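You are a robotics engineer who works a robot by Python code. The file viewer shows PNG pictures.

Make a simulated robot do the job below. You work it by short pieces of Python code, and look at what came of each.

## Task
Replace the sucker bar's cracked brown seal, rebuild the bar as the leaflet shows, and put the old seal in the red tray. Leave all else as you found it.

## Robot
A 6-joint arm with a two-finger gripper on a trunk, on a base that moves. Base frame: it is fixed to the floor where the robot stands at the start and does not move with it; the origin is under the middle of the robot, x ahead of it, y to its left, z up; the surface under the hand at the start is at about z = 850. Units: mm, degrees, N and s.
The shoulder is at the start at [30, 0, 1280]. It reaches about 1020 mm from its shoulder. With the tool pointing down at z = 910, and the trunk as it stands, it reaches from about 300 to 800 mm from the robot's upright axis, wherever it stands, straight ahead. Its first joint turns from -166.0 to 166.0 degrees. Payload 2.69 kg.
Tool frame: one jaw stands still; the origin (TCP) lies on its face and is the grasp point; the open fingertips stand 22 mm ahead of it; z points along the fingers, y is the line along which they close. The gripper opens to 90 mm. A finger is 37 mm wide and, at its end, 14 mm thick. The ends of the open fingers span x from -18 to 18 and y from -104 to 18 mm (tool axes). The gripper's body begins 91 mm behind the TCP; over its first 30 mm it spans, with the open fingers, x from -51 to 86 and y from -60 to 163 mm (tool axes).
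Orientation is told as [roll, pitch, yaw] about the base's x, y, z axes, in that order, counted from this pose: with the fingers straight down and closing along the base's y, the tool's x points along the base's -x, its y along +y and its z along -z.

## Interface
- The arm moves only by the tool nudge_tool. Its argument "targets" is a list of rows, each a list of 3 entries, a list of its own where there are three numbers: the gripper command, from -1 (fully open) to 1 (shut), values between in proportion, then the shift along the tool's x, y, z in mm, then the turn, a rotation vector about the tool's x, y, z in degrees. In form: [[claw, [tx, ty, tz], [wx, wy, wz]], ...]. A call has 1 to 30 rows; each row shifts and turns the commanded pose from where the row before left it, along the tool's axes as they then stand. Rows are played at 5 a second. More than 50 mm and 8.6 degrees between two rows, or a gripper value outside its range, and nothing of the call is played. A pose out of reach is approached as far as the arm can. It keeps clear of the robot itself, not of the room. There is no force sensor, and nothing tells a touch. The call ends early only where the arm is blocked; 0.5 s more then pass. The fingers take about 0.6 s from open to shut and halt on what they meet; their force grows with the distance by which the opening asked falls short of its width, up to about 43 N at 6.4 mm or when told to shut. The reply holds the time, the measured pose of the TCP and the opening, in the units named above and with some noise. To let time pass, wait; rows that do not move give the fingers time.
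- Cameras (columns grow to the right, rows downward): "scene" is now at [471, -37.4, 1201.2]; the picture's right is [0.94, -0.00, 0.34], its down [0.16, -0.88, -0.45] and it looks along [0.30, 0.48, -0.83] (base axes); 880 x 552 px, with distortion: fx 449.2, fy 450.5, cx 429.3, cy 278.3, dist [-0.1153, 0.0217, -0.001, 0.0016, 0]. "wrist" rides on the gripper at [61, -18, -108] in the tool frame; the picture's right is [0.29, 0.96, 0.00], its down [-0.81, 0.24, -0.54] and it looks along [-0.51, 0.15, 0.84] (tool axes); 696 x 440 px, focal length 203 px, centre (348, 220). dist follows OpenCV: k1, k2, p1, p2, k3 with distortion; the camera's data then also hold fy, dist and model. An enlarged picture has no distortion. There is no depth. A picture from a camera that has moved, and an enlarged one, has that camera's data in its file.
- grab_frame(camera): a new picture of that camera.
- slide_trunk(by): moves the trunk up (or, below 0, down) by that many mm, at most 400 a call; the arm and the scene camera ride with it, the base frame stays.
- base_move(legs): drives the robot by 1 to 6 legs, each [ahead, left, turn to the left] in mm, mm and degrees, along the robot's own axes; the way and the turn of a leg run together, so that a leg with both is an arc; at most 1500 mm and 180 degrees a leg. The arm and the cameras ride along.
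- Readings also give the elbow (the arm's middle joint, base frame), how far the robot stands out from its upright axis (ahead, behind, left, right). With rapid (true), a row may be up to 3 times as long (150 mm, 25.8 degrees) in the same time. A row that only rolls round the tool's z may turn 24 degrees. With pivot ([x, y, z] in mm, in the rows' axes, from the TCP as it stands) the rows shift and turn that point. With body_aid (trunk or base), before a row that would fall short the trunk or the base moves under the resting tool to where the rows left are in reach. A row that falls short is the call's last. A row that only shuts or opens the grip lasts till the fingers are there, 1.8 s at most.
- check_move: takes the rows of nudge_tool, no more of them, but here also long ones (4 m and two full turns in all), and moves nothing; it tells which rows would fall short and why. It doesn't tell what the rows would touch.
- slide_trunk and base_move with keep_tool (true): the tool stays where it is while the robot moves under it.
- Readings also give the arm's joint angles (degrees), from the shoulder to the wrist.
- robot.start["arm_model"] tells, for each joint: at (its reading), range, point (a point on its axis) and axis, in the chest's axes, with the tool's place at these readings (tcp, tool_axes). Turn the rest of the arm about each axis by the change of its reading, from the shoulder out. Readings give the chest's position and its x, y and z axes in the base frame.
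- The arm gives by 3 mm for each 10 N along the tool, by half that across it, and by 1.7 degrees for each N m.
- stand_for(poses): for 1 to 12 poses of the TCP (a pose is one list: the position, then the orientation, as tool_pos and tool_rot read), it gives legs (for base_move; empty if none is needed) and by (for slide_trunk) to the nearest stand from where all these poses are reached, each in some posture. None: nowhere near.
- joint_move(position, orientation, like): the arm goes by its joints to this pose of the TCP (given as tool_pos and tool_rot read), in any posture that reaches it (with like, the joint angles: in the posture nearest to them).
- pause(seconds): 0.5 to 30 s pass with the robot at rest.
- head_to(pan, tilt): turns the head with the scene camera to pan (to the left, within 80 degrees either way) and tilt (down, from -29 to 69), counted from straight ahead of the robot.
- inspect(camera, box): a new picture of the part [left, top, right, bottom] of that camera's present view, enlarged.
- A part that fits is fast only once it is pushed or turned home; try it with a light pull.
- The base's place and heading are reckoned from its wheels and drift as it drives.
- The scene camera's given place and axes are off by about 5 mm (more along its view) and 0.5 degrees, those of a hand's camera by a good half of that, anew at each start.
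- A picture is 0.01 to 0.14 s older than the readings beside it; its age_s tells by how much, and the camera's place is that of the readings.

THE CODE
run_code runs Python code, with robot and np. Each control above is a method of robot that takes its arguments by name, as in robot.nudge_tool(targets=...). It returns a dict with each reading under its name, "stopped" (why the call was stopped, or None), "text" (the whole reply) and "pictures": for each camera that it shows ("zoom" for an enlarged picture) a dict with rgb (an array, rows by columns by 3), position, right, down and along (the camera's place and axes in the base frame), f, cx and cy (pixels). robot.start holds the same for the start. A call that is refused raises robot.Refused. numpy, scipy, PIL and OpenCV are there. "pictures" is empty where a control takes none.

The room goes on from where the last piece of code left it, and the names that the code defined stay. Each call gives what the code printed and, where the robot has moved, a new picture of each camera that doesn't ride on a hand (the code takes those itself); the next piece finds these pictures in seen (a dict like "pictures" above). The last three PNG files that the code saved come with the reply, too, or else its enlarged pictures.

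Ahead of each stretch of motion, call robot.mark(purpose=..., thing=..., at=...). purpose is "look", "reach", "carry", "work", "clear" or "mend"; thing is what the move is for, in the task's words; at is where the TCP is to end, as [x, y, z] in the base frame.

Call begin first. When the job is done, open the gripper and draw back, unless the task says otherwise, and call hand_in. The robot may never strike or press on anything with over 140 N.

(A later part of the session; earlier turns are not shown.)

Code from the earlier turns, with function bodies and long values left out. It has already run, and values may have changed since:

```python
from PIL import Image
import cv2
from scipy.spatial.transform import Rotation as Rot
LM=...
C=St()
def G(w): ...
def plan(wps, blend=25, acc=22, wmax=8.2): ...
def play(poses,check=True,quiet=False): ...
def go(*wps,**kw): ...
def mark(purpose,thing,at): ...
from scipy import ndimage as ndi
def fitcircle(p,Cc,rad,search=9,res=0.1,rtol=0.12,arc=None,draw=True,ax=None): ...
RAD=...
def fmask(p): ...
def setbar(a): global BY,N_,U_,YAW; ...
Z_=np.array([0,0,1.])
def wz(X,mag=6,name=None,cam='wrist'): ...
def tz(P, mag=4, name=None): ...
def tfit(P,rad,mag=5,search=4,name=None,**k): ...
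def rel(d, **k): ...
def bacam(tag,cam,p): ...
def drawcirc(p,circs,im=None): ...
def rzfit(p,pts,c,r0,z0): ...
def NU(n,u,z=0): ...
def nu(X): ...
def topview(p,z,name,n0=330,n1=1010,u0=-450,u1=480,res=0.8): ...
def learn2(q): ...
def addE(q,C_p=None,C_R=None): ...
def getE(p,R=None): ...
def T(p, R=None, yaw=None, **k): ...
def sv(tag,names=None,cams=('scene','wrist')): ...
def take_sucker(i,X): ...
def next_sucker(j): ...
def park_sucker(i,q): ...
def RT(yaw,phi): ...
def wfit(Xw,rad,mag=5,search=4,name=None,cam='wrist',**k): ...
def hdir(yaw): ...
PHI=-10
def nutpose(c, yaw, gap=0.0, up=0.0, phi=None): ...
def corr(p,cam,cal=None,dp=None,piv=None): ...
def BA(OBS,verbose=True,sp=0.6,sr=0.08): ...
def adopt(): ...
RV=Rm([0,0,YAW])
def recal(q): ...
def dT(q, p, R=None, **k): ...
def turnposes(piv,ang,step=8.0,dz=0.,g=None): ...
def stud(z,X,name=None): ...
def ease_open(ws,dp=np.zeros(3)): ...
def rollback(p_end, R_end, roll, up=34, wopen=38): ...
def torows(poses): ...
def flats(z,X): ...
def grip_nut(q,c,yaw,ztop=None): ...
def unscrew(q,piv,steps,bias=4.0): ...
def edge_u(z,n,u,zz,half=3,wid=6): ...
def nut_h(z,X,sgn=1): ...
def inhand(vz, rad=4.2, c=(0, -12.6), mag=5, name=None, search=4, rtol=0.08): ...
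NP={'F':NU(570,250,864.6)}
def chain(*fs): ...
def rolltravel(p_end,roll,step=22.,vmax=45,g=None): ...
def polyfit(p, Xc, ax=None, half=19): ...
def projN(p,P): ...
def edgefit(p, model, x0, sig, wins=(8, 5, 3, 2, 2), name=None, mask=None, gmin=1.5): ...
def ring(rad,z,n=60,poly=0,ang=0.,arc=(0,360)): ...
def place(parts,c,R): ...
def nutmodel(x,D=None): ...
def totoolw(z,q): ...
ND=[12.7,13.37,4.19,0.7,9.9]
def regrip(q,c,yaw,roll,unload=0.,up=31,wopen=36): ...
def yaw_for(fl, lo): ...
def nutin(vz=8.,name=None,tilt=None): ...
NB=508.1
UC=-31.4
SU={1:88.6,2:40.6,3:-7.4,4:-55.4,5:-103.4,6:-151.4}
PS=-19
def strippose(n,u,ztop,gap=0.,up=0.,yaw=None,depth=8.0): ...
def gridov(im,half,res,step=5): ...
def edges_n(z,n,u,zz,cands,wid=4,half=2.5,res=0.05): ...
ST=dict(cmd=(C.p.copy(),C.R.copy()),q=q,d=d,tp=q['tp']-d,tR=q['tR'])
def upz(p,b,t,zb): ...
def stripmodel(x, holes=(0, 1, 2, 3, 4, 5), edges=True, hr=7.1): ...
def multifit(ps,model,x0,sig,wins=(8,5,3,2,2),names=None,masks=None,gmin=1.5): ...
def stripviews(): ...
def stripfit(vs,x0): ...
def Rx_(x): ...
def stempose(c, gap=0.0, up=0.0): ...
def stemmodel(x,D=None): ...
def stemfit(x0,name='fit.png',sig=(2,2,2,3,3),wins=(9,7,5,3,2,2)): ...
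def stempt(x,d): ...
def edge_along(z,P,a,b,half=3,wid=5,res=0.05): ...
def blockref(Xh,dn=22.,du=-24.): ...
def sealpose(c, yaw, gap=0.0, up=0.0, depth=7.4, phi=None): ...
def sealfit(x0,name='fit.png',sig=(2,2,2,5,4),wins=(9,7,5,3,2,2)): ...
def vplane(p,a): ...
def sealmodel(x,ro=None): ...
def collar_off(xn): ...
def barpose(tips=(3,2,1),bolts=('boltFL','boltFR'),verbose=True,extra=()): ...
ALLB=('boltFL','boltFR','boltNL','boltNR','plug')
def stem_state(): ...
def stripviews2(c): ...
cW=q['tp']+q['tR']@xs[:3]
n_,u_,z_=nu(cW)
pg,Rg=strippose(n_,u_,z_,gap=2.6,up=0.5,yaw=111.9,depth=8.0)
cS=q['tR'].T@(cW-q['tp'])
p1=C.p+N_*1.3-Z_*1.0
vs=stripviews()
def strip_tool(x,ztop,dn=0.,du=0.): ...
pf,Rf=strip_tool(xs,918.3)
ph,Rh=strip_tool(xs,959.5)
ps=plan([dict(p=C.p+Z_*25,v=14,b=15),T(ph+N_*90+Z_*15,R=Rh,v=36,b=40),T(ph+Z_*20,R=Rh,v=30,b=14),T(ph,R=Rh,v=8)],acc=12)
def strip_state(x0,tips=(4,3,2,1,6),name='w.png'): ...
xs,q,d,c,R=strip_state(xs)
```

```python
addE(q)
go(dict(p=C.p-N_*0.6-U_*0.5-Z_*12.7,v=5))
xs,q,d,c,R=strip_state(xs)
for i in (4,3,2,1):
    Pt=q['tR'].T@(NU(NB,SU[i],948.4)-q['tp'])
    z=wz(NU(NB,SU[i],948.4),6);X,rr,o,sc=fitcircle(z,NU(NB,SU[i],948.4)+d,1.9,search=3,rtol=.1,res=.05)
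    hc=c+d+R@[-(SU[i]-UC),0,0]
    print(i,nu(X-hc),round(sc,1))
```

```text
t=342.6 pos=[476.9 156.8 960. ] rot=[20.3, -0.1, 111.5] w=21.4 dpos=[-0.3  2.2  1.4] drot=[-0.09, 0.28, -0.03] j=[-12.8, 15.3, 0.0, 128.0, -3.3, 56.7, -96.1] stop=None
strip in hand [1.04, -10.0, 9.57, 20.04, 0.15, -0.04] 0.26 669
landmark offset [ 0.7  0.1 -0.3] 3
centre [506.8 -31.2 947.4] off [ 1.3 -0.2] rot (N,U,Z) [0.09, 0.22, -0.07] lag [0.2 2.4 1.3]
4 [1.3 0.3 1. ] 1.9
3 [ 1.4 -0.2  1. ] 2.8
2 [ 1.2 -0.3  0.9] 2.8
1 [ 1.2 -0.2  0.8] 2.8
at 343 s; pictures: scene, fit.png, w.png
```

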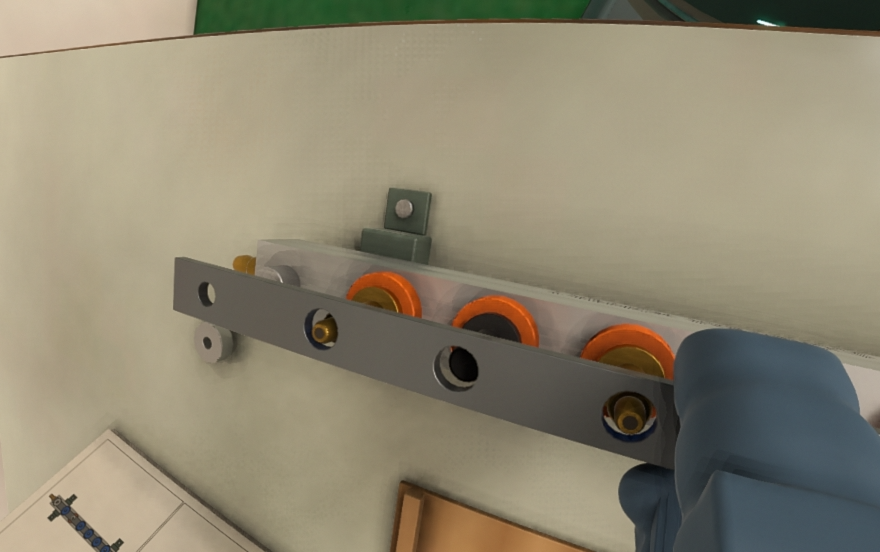

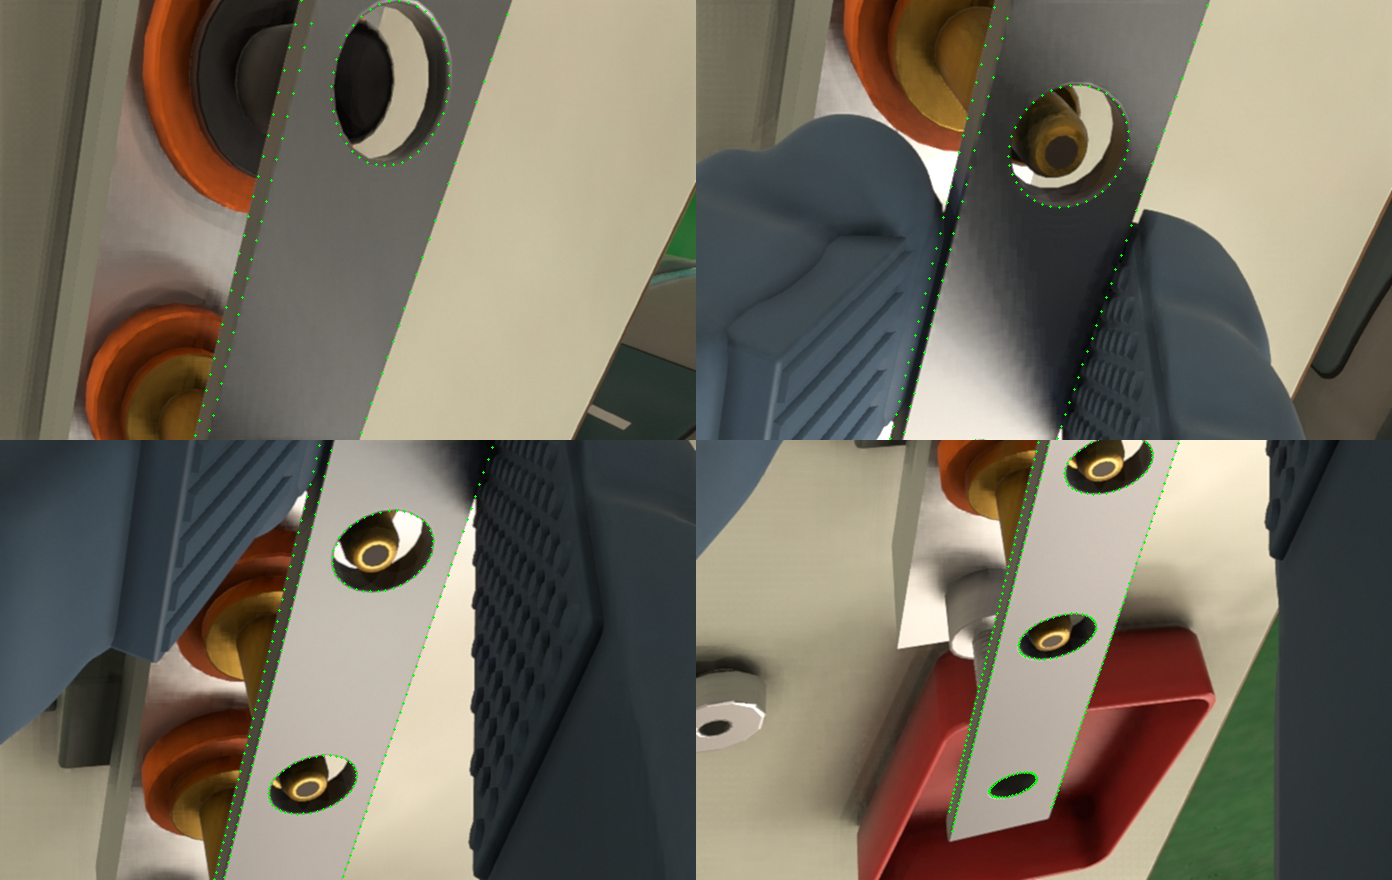

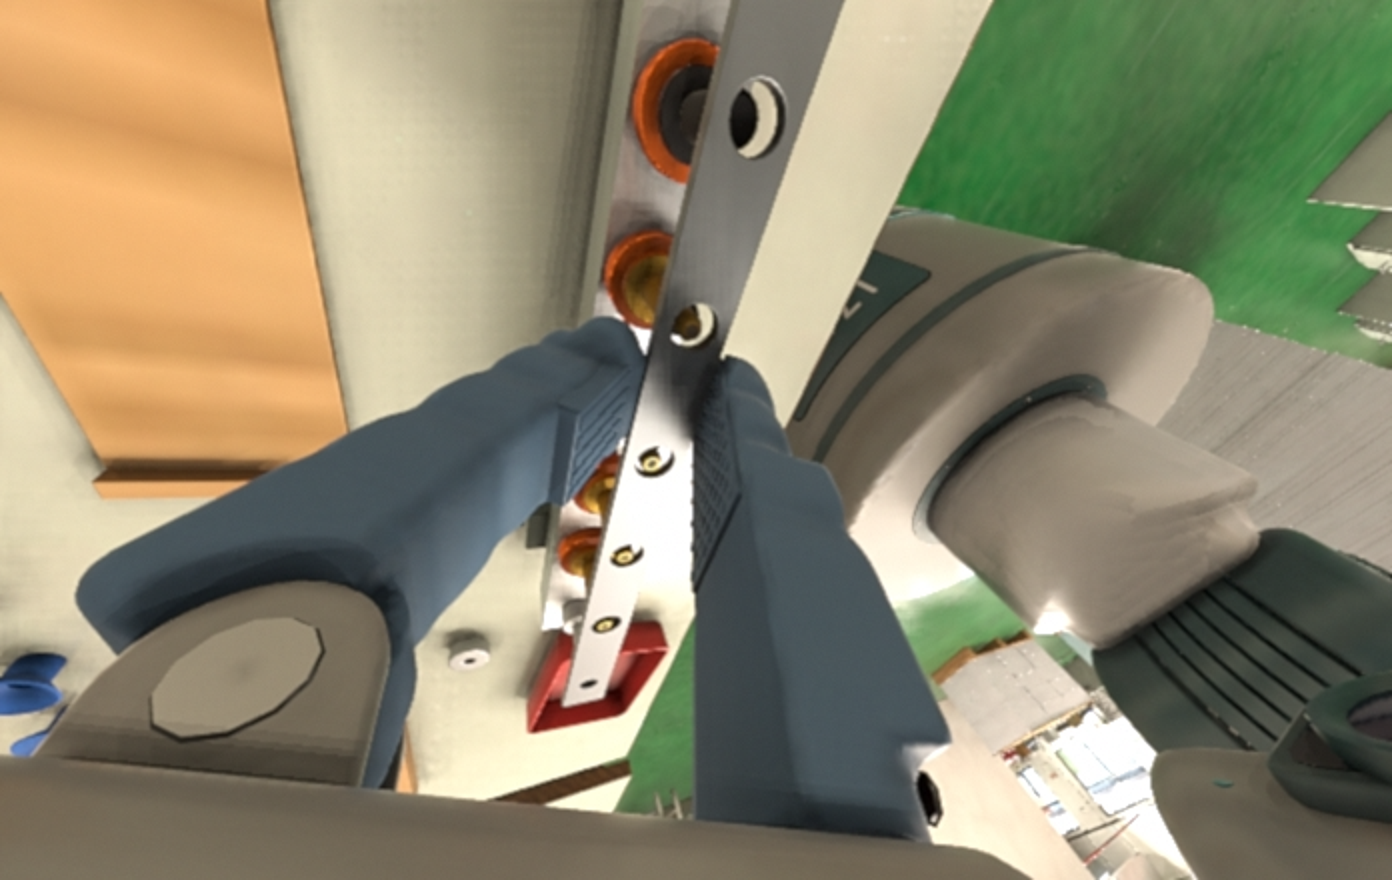

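```python
go(dict(p=C.p+N_*1.2-U_*0.2-Z_*2.8,v=3))
xs,q,d,c,R=strip_state(xs)
```

```text
t=343.4 pos=[478.3 156.7 954.7] rot=[20.3, -0.1, 111.5] w=21.4 dpos=[-0.1  1.8 -1.1] drot=[-0.09, 0.28, -0.03] j=[-12.8, 15.9, 0.0, 128.1, -3.3, 56.0, -96.1] stop=None
strip in hand [1.4, -10.05, 9.06, 20.48, 0.26, -0.06] 0.31 639
landmark offset [ 1.  -0.  -0.8] 4
centre [508.  -32.  943.2] off [0.1 0.6] rot (N,U,Z) [-0.06, -0.12, 0.08] lag [-0.   2.2 -0.6]
at 343 s; pictures: scene, fit.png, w.png
```

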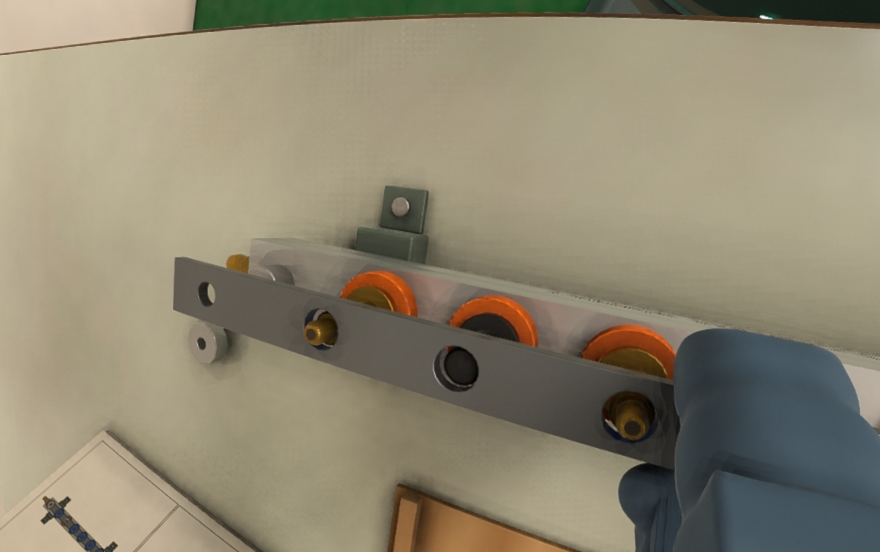

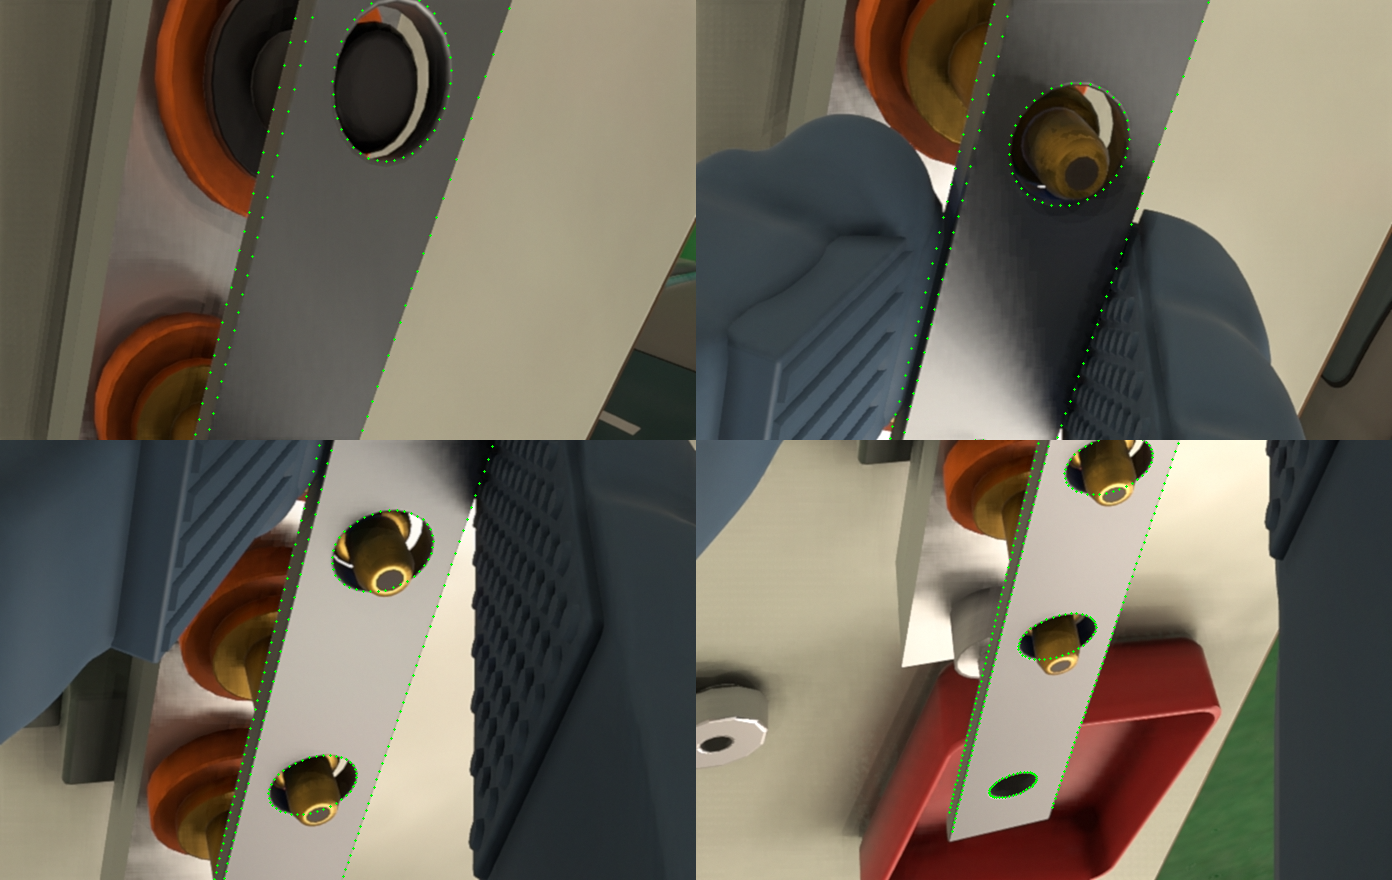

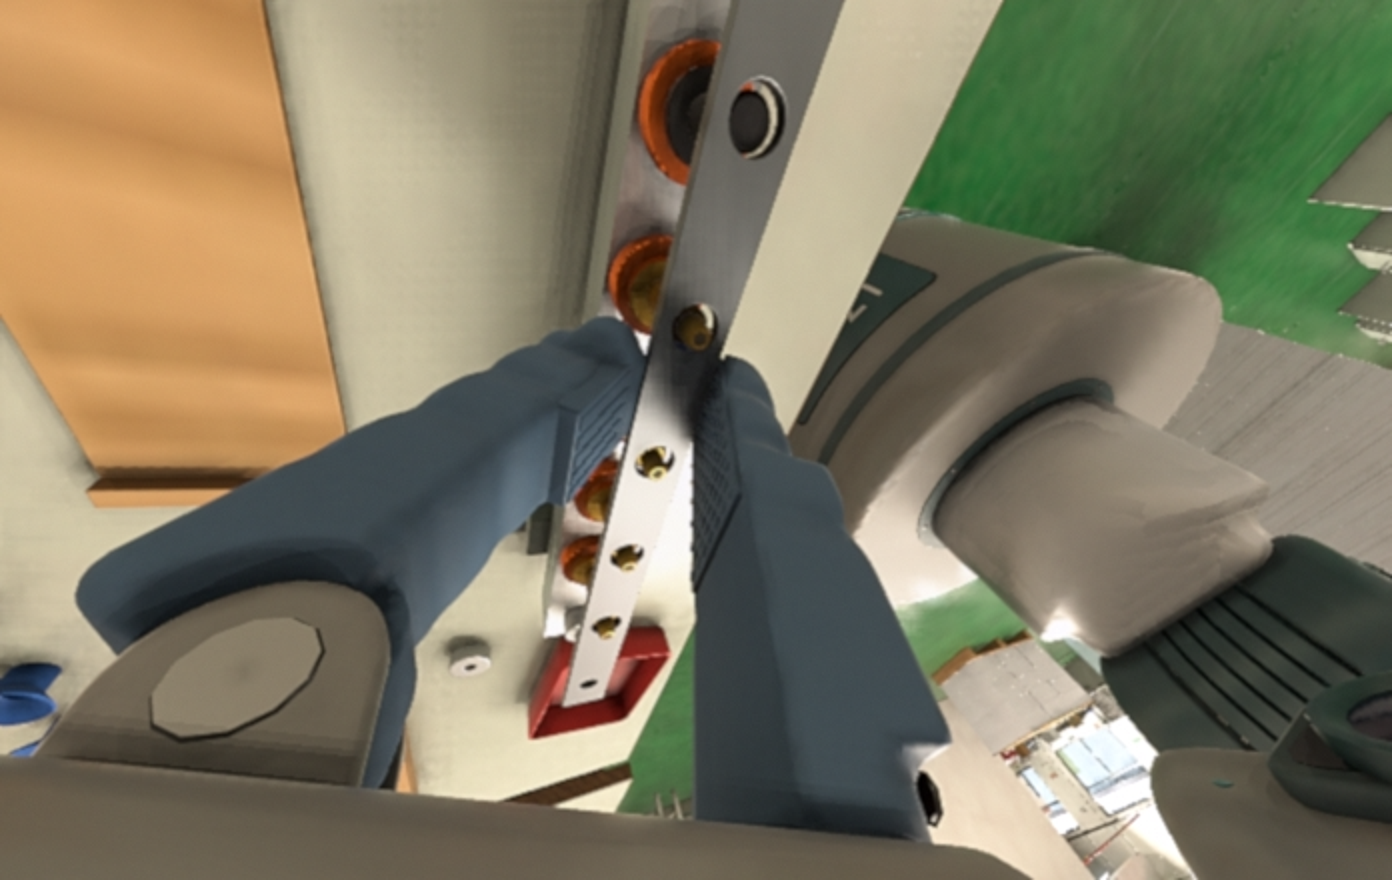

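```python
XS=np.array([1.04,-10.0,9.57,20.04,0.15,-0.04])
def sstate():
    d=barpose(tips=(4,3,2,1,6),bolts=ALLB,verbose=False);q=tz([0,-10,11],4)
    c=q['tp']+q['tR']@XS[:3]-d;R=q['tR']@Rx_(XS);lag=nu(q['tp']-d-C.p)
    print('centre',nu(c),'rot',np.round(nu(Rot.from_matrix(R@RV.T).as_rotvec(degrees=True)),2).tolist(),'lag',lag);return c,lag
go(dict(p=C.p+U_*0.2-Z_*6,v=4))
c,lag=sstate()
if c[2]<939.5:
    go(dict(p=C.p+NU(NB-nu(c)[0],UC-nu(c)[1],0)*0.5-Z_*7.5,v=4));c,lag=sstate()
xs,q,d,c,R=strip_state(XS)
```

```text
t=344.1 pos=[480.2 156.6 949.5] rot=[20.3, -0.1, 111.5] w=21.4 dpos=[ 1.9  1.5 -0.3] drot=[-0.09, 0.28, -0.03] j=[-12.8, 16.5, 0.0, 128.2, -3.4, 55.3, -96.1] stop=None
centre [508.6 -31.9 938.4] rot [0.07, 0.15, -0.08] lag [0.8 1.7 1.1]
t=344.9 pos=[479.1 157.9 943.8] rot=[20.3, -0.1, 111.5] w=21.4 dpos=[1.1 2.7 1.5] drot=[-0.09, 0.28, -0.03] j=[-12.8, 17.4, 0.0, 128.5, -3.4, 54.1, -96.0] stop=None
centre [508.2 -32.1 930.6] rot [0.06, 0.28, 0.03] lag [0.7 1.3 0.8]
strip in hand [1.18, -10.04, 9.28, 20.24, 0.23, -0.05] 0.5 622
landmark offset [ 1.3  0.3 -0.4] 3
centre [508.4 -32.2 930.9] off [-0.3  0.8] rot (N,U,Z) [-0.01, 0.08, 0.07] lag [0.7 1.3 0.8]
at 345 s; pictures: scene, fit.png, w.png
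```

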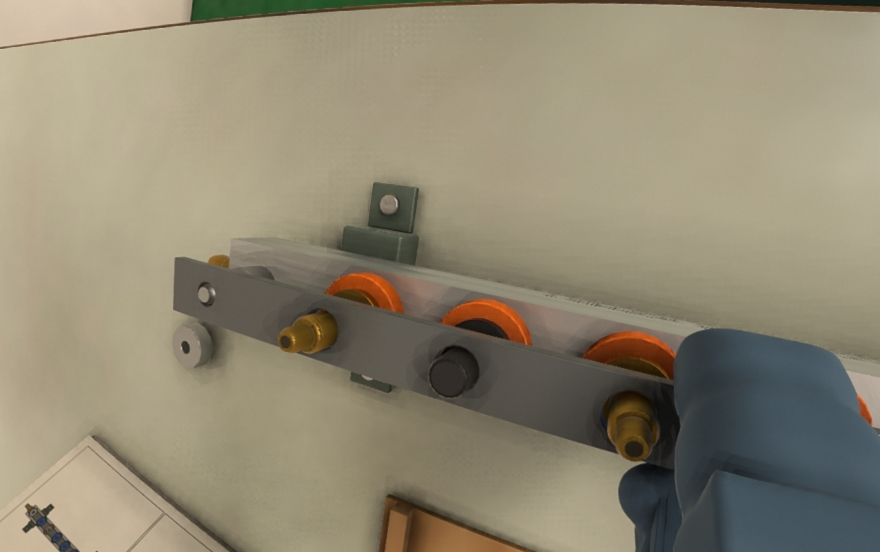

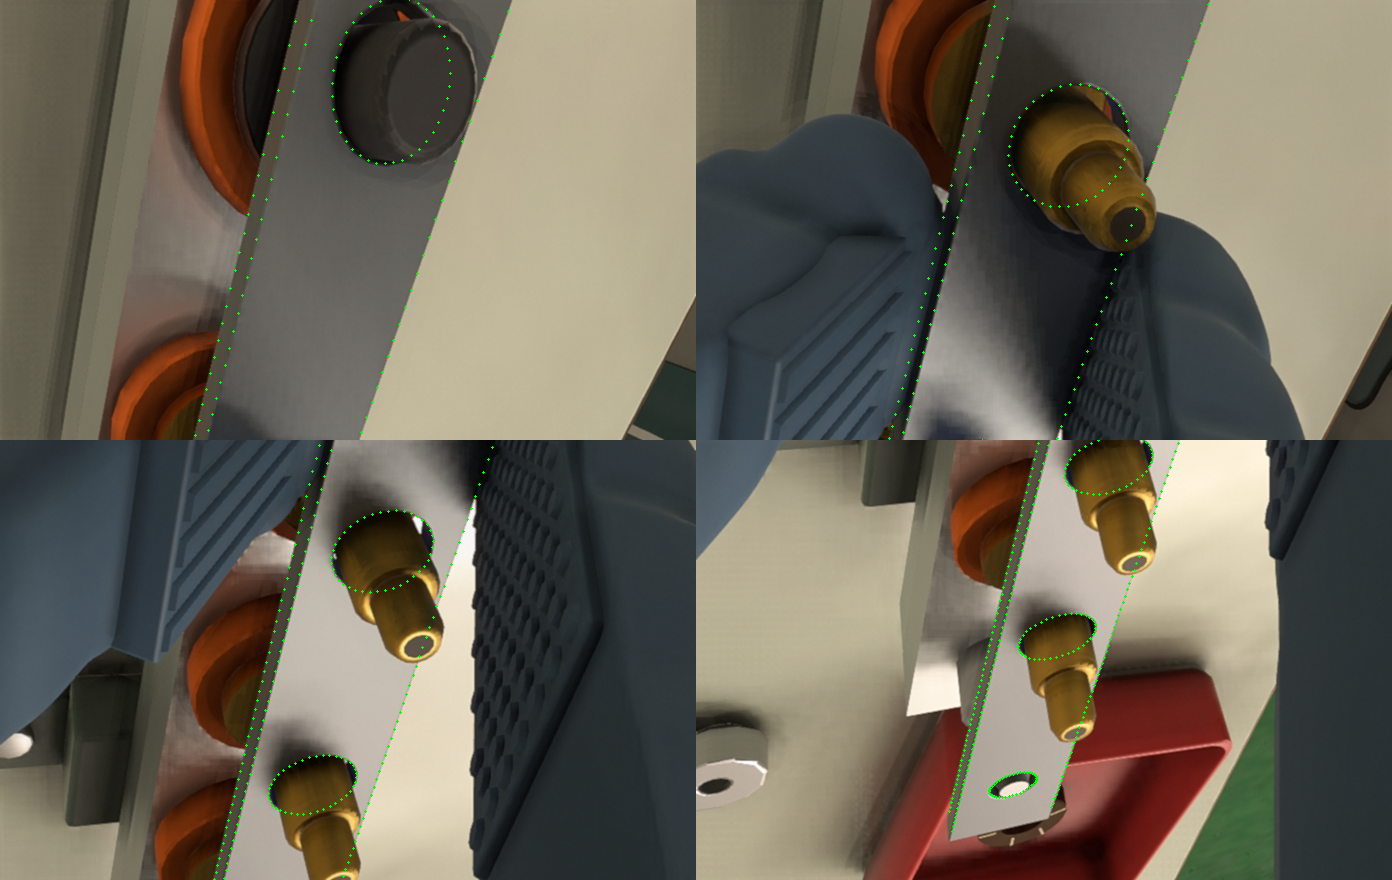

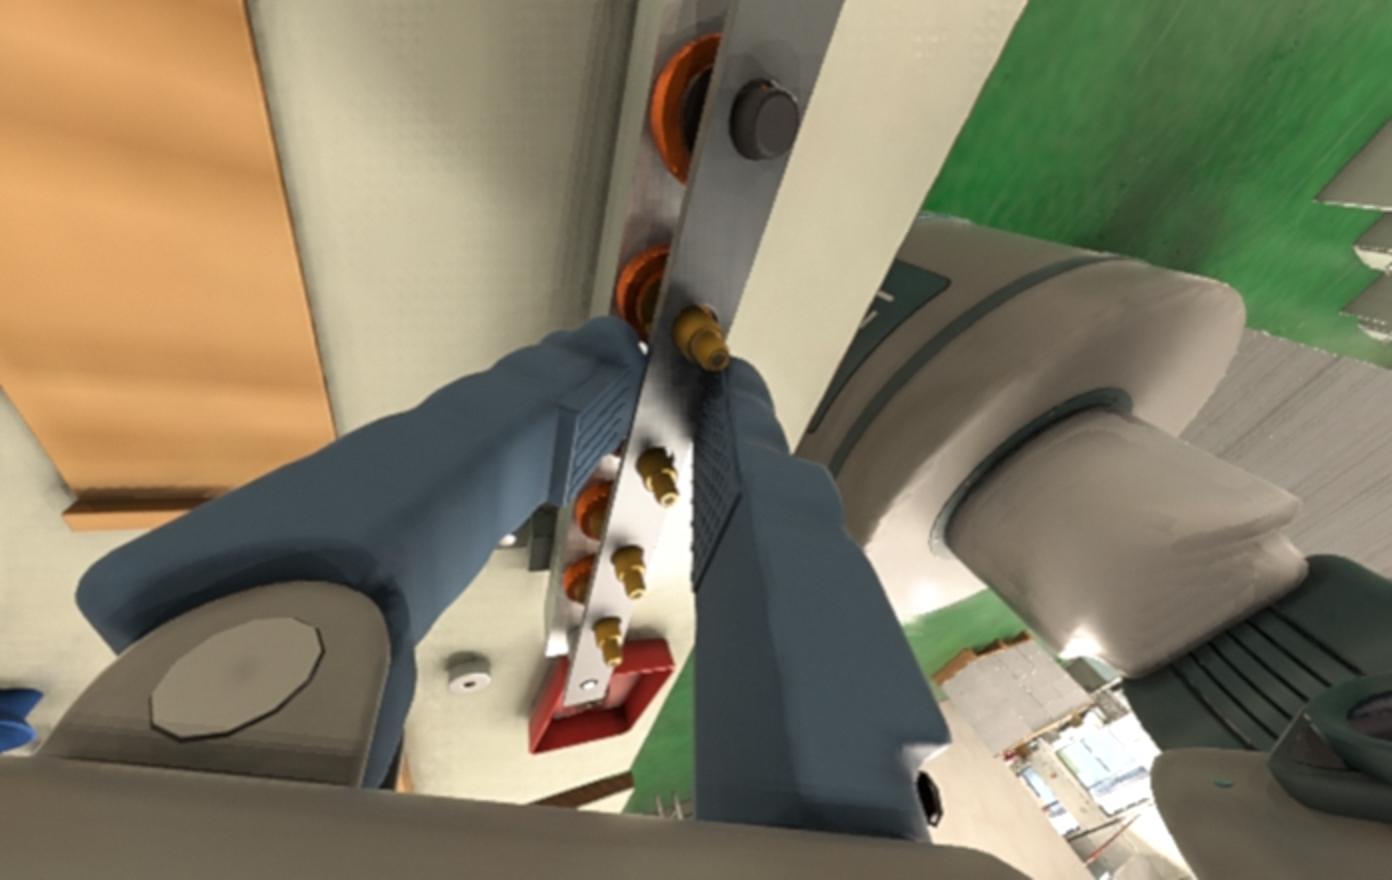

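```python
go(dict(p=C.p+U_*0.5-Z_*12.6,v=5))
c,lag=sstate()
xs,q,d,c,R=strip_state(XS)
```

```text
t=345.8 pos=[477.9 158.3 930.1] rot=[20.2, 0.2, 111.5] w=20.7 dpos=[0.1 2.6 0.4] drot=[-0.34, 0.08, -0.03] j=[-12.9, 18.8, 0.0, 129.1, -3.6, 52.0, -95.6] stop=None
centre [508.  -32.1 918.7] rot [-0.04, 0.1, -0.04] lag [0.4 0.8 1.5]
strip in hand [1.16, -10.05, 9.32, 20.62, 0.27, -0.03] 0.53 611
landmark offset [-0.1 -0.7 -0.6] 5
centre [508.1 -32.2 918.9] off [-0.   0.8] rot (N,U,Z) [-0.15, -0.49, -0.01] lag [0.4 0.8 1.5]
at 346 s; pictures: scene, fit.png, w.png
```

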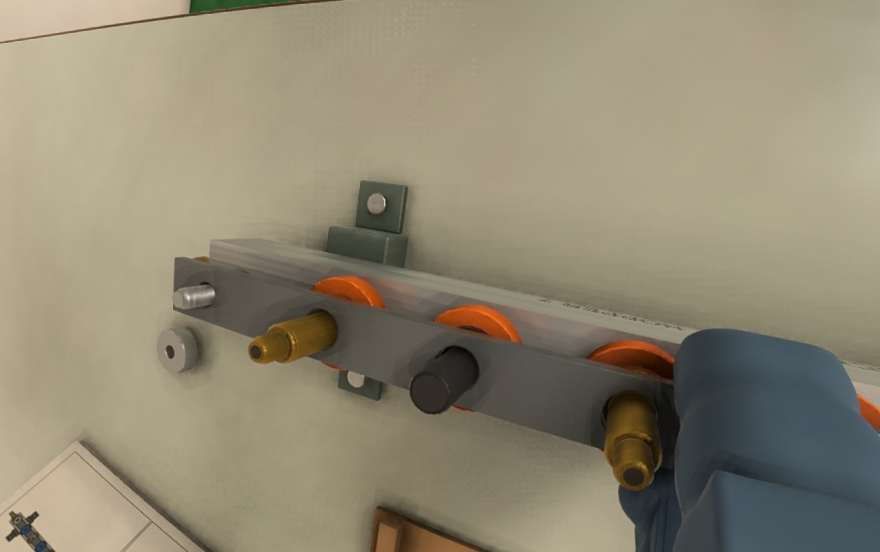

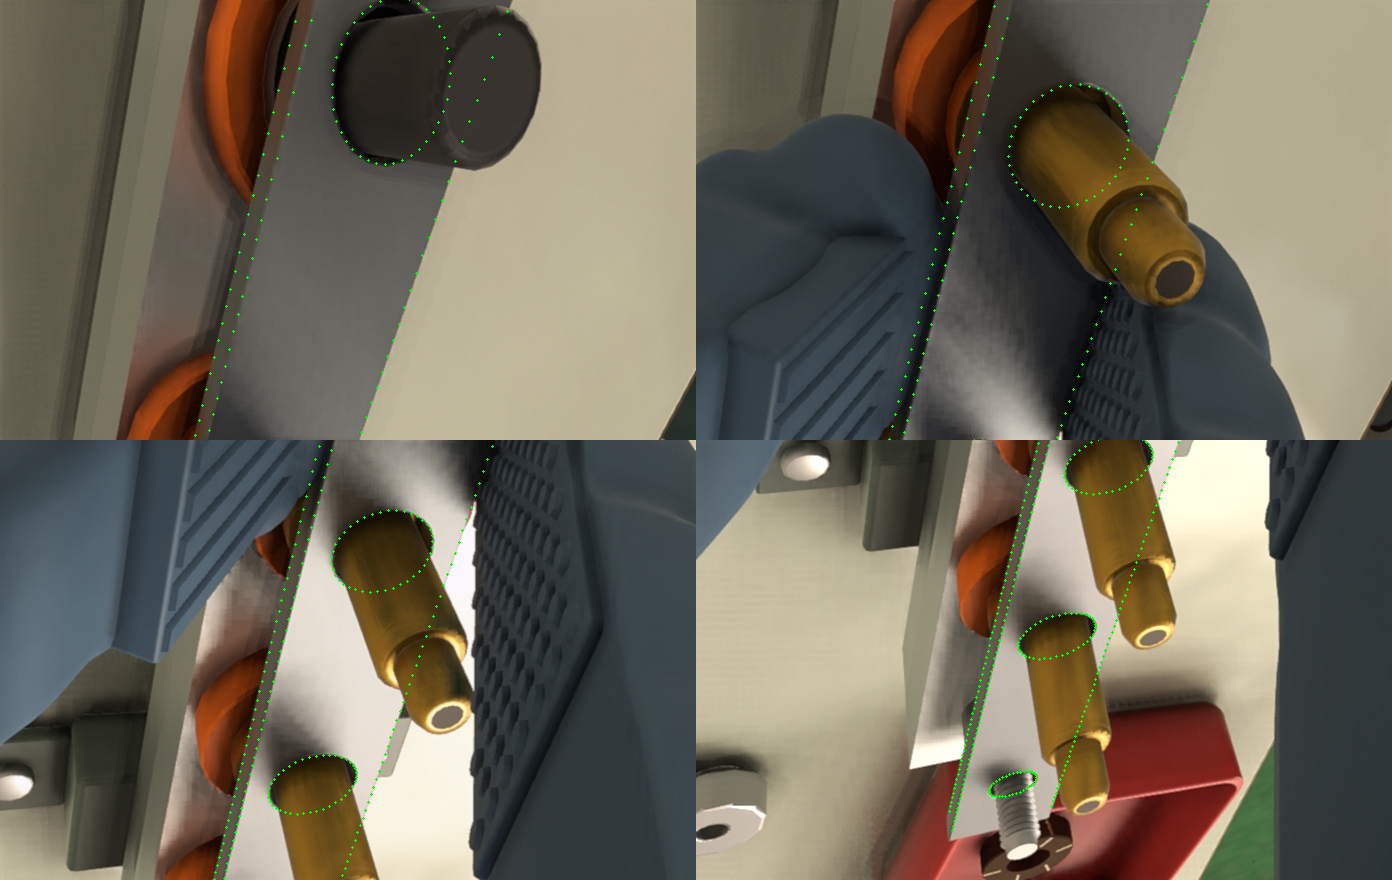

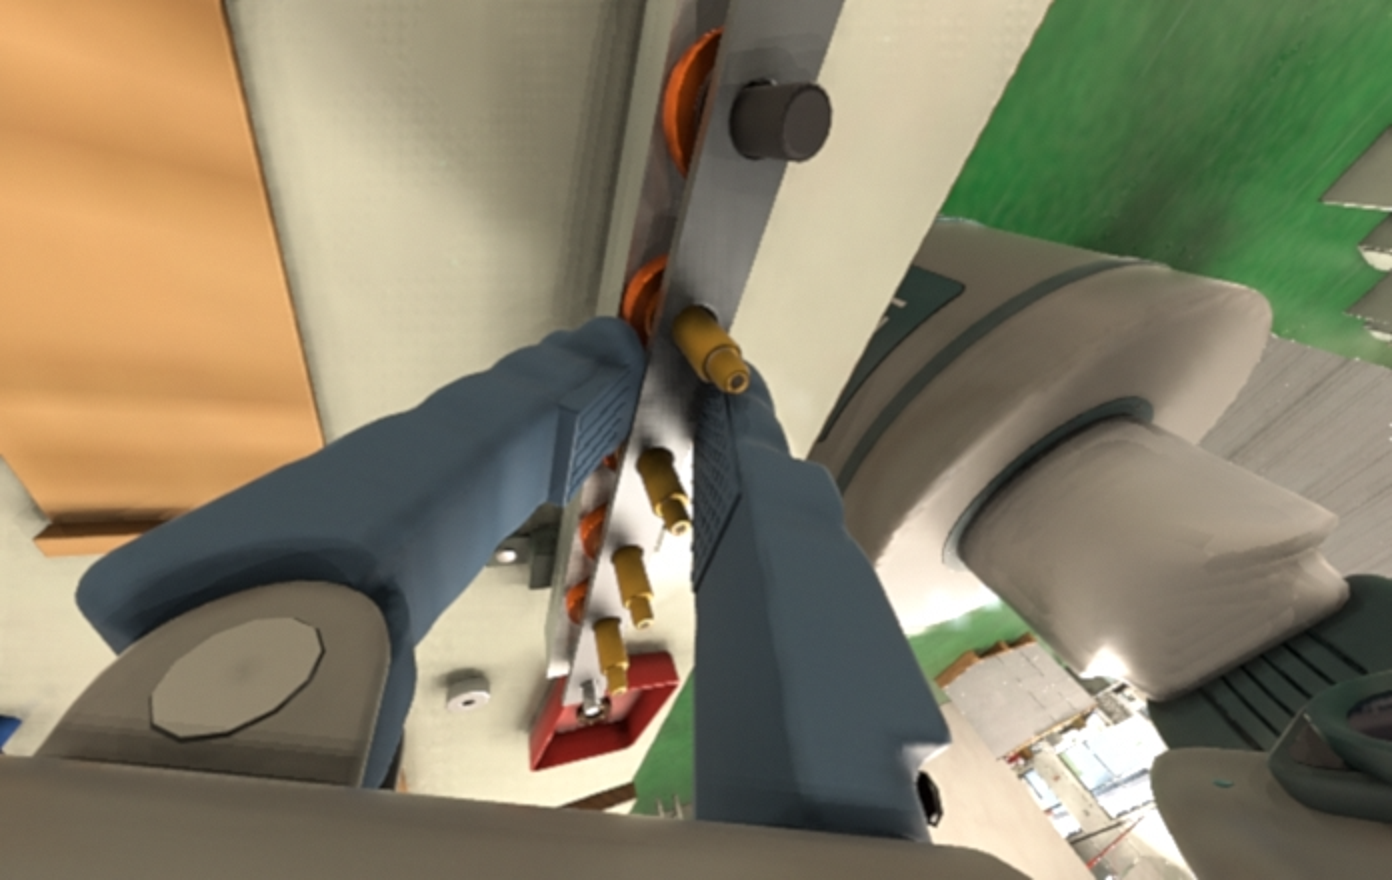

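```python
def brief(v):
    if isinstance(v,dict): return {k:brief(x) for k,x in v.items() if k not in('rgb','right','down','along','position','rd')}
    if isinstance(v,np.ndarray): return np.round(v,1).tolist()
    if isinstance(v,(tuple,list)): return [brief(x) for x in v]
    return v
print(brief(NP)); print(PHI,PS)
print(brief(LM),RAD,ALLB)
print(robot.start['arm_model'])
```

```text
{'F': [435.1, 445.8, 864.6], 'N': [639.2, -66.4, 864.6]}
-10 -19
{'nutN': [548.4, -4.1, 931.9], 'nutF': [419.0, 320.9, 932.3], 'plug': [510.2, 91.7, 939.3], 'boltNL': [496.4, 12.7, 857.3], 'boltFL': [393.1, 272.8, 857.9], 'boltNR': [574.6, 43.8, 857.3], 'boltFR': [471.3, 304.1, 857.4], 'hole1': [505.0, 457.3, 870.5], 'rim6': [528.1, 47.2, 956.9], 'rim4': [492.7, 136.2, 958.1], 'rim3': [475.0, 180.9, 958.0], 'rim2': [457.3, 225.5, 958.0], 'rim1': [439.6, 270.1, 957.9], 'seal': [841.8, 423.3, 856.9]} {'nutN': 13.4, 'nutF': 13.4, 'plug': 5.5, 'boltNL': 4.7, 'boltFL': 4.7, 'boltNR': 4.7, 'boltFR': 4.7, 'hole1': 5.7, 'rim6': 14.7, 'rim4': 14.7, 'rim3': 14.7, 'rim2': 14.7, 'rim1': 14.7, 'seal': 15.8} ('boltFL', 'boltFR', 'boltNL', 'boltNR', 'plug')
{'at': [24.98, 25.58, 0.0, 119.67, 0.06, 34.67, -25.03], 'range': [[-164.0, 164.0], [-84.0, 118.0], [0.0, 0.0], [2.0, 147.0], [-164.0, 164.0], [-115.0, 115.0], [-172.0, 172.0]], 'point': [[27.2, 1.1, -172.4], [26.7, 1.3, 0.7], [74.1, -20.8, 110.6], [216.9, -87.4, 350.1], [308.5, -130.0, 274.5], [440.5, -191.5, 65.7], [440.8, -191.6, -4.3]], 'axis': [[0.0026, -0.001, -1.0], [0.4223, 0.9064, 0.0002], [0.0, 0.0, 0.0], [0.4223, 0.9064, 0.0002], [0.5188, -0.2416, -0.8201], [0.4231, 0.9061, 0.0008], [0.004, -0.001, -1.0]], 'slides': [False, False, False, False, False, False, False], 'tcp': [441.5, -191.7, -172.3], 'tool_axes': [[-1.0, 0.0, -0.004], [0.0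, 1.0, -0.001], [0.004, -0.001, -1.0]]}
at 346 s; pictures: none, as the robot has not moved
```

```python
mark('clear','strip',C.p+Z_*60)
ease_open([17,20,23,27])
p0=C.p.copy();cN=np.array(NP['N'])
ph,Rh=nutpose(cN,130,gap=4,up=20)
mark('reach','nut',nutpose(cN,130)[0])
ps=plan([dict(p=p0-N_*2.5+Z_*3,w=29,v=5,b=2),dict(p=p0-N_*2.5+Z_*72,w=31,v=25,b=14),T(ph+Z_*95+U_*50,R=Rh,w=38,v=45,b=45),T(ph,R=Rh,w=38,v=30)])
print([np.round(nu(p[0]+p[1]@[0,0,22])).tolist() for p in ps])
play(ps)
X,rr,sc,q,o,z=wfit(cN,4.2,mag=5,search=5,name='h.png',rtol=.05);addE(q)
fl=flats(z,X);print('hover',nu(X),round(rr,2),round(sc,2),'tool err',q['tp']-ph,'flats',fl,yaw_for(fl,115))
```

```text
[[491.0, -32.0, 914.0], [491.0, -32.0, 934.0], [491.0, -32.0, 959.0], [494.0, -41.0, 980.0], [504.0, -81.0, 978.0], [516.0, -125.0, 975.0], [528.0, -169.0, 972.0], [539.0, -212.0, 970.0], [548.0, -250.0, 958.0], [551.0, -271.0, 937.0], [551.0, -285.0, 911.0], [551.0, -299.0, 885.0], [551.0, -305.0, 873.0]]
t=351.1 pos=[628.8 -75.9 896. ] rot=[10.1, 0.0, 130.0] w=38.6 dpos=[1.4 1.7 1.4] drot=[-0.16, 0.37, -0.07] j=[16.6, 32.6, 0.0, 109.0, -11.9, 44.6, -137.3] stop=None
hover [ 570.1 -297.3  864.6] 4.7 2.5 tool err [0.2 0.5 2.2] flats 11.0 131.0
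at 351 s; pictures: scene, h.png
```

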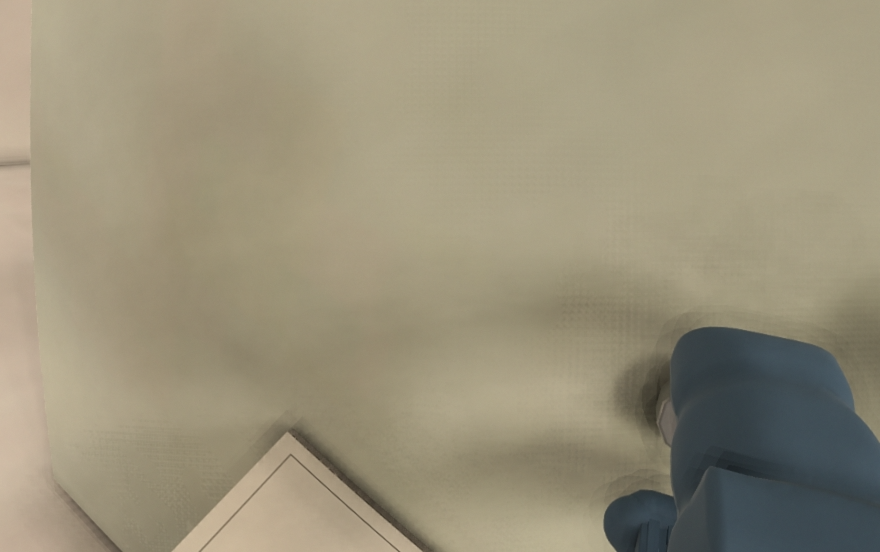

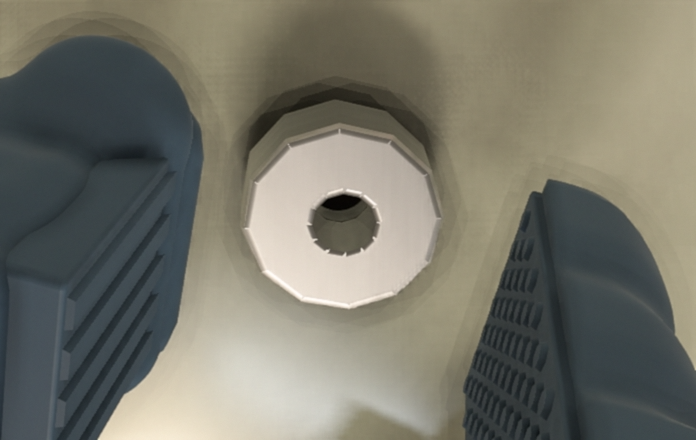

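```python
def grip_nut(q,c,yaw,up=0.,wopen=None):
    pg,Rg=nutpose(c,yaw,gap=0.3,up=up);pa,_=nutpose(c,yaw,gap=3.0,up=up)
    mark('reach','nut',pg)
    k={} if wopen is None else dict(w=wopen)
    go(dT(q,pa,Rg,v=10,b=2,**k),dT(q,pg,w=32,v=3),quiet=True)
    X,rr,sc,q,o,z=wfit(c,4.2,mag=4,search=4,rtol=.08)
    v=q['tR'].T@(X-q['tp']);want=Rg.T@(c-pg);print('before closing',v,'want',want,round(sc,2))
    sh=-hdir(yaw)*np.clip(1.0+(want[1]-v[1]),0,3)
    play([(C.p+sh,C.R,G(27)),(C.p+sh,C.R,1.0),(C.p+sh,C.R,1.0)],check=False)
    X,rr,sc,q,o,z=wfit(c,4.2,mag=5,search=3,name='z0.png',rtol=.08);v=q['tR'].T@(X-q['tp']);print('held',nu(X),round(rr,2),round(sc,2),'tool',v,q['tp'])
    return q,X,z,C.p+C.R@v
q,X,z,piv=grip_nut(q,X,131,up=1.0,wopen=35)
xn,qn=nutin(vz=7.)
```

```text
before closing [  2.4 -14.9   6.8] want [ -0.  -13.6   8.4] 2.82
t=353.0 pos=[630.3 -72.3 873.9] rot=[9.8, 0.0, 131.0] w=25.3 dpos=[-1.9  1.3  0.4] drot=[0.09, 0.27, -0.03] j=[16.1, 34.9, 0.0, 109.1, -12.3, 42.1, -137.2] stop=None
held [ 570.4 -298.6  864.6] 4.76 2.65 tool [  2.5 -12.2   7.9] [630.8 -71.9 874.5]
nut in hand [  3.4 -12.2   5.6   9.6   2.5   5.7] level would be [10.   0.2] res 0.51 173
at 353 s; pictures: scene, z0.png, fit.png
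```

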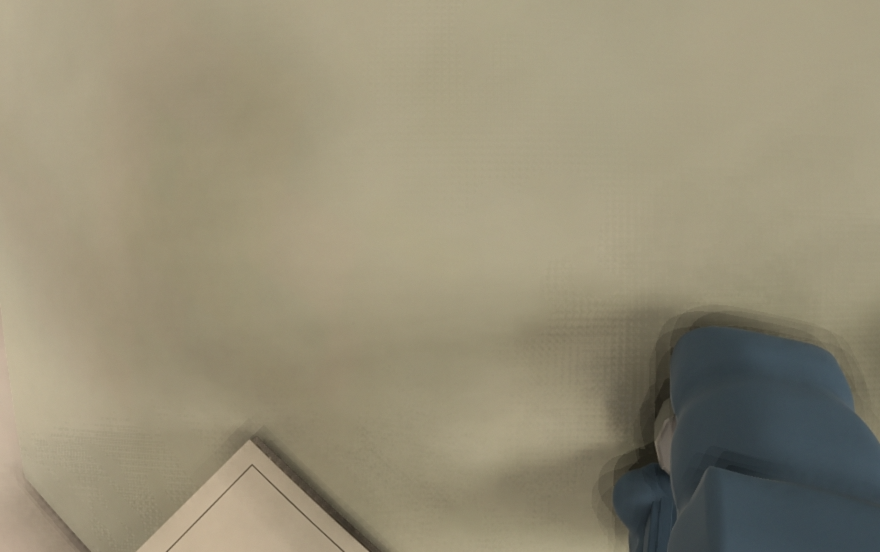

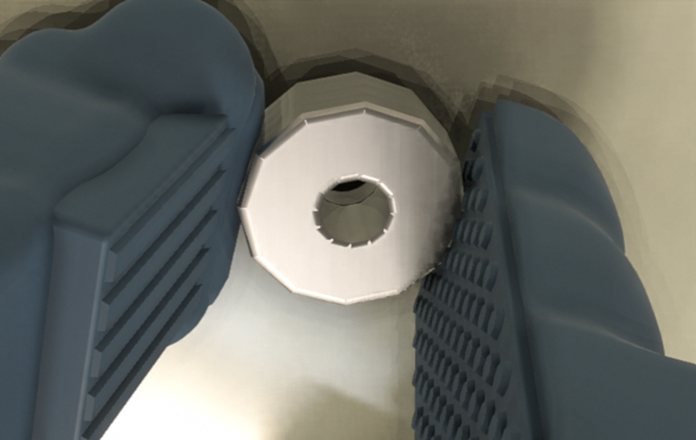

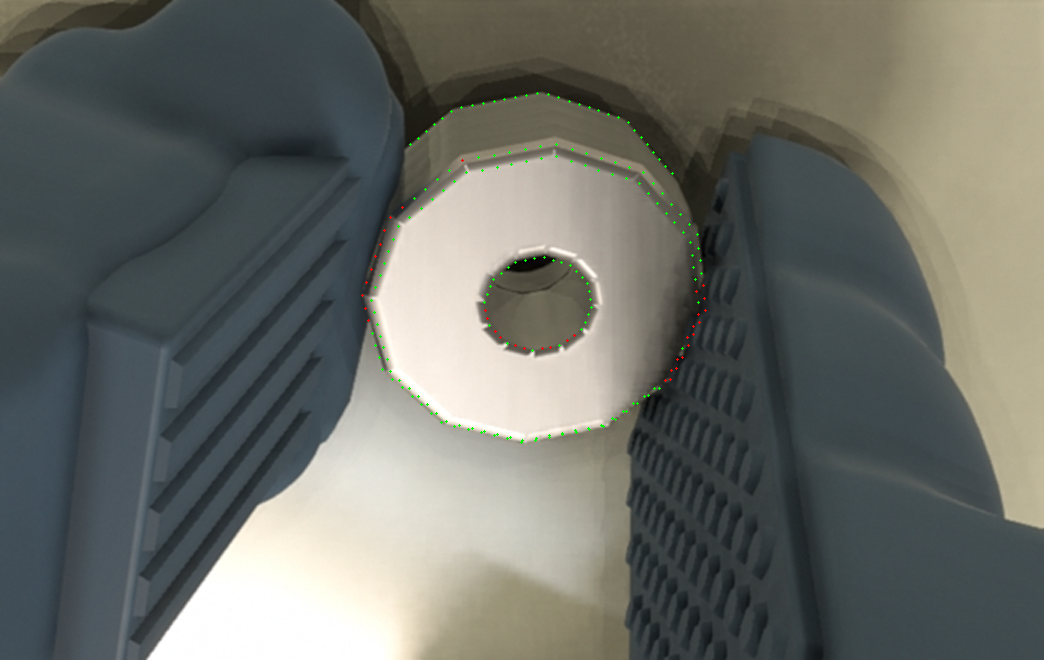

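```python
print(ND)
qq=tz([2.5,-12.2,10],6,'z0.png');m=ndi.binary_dilation(fmask(qq),iterations=4)
dn=qq['tR'].T@(-Z_);t0=[-np.degrees(np.arcsin(dn[1])),np.degrees(np.arcsin(dn[0]))]
for z0 in (5.5,7,8.5):
    ray=np.array([2.5,-12.2,7.9])-qq['position'];P0=qq['position']+ray*(z0-qq['position'][2])/ray[2]
    x,e,n=edgefit(qq,nutmodel,[*P0,*t0,5],[2,2,2,.1,.1,15],wins=(4,3,2,2),mask=m,name='fit.png');print(np.round(x,2).tolist(),round(e,2),n,'world z',(qq['tp']+qq['tR']@x[:3])[2])
Image.fromarray(cv2.resize(qq['rgb'],None,fx=2,fy=2,interpolation=cv2.INTER_CUBIC)).save('z0.png')
```

```text
[12.7, 13.37, 4.19, 0.7, 9.9]
[3.56, -12.11, 5.89, 10.02, 0.16, 5.9] 0.56 179 world z 866.5635598379185
[3.44, -12.15, 5.79, 10.01, 1.49, 6.3] 0.54 173 world z 866.6508172743861
[3.42, -12.18, 5.7, 10.0, 2.02, 6.08] 0.57 181 world z 866.7424176687545
at 353 s; pictures: fit.png, z0.png
```

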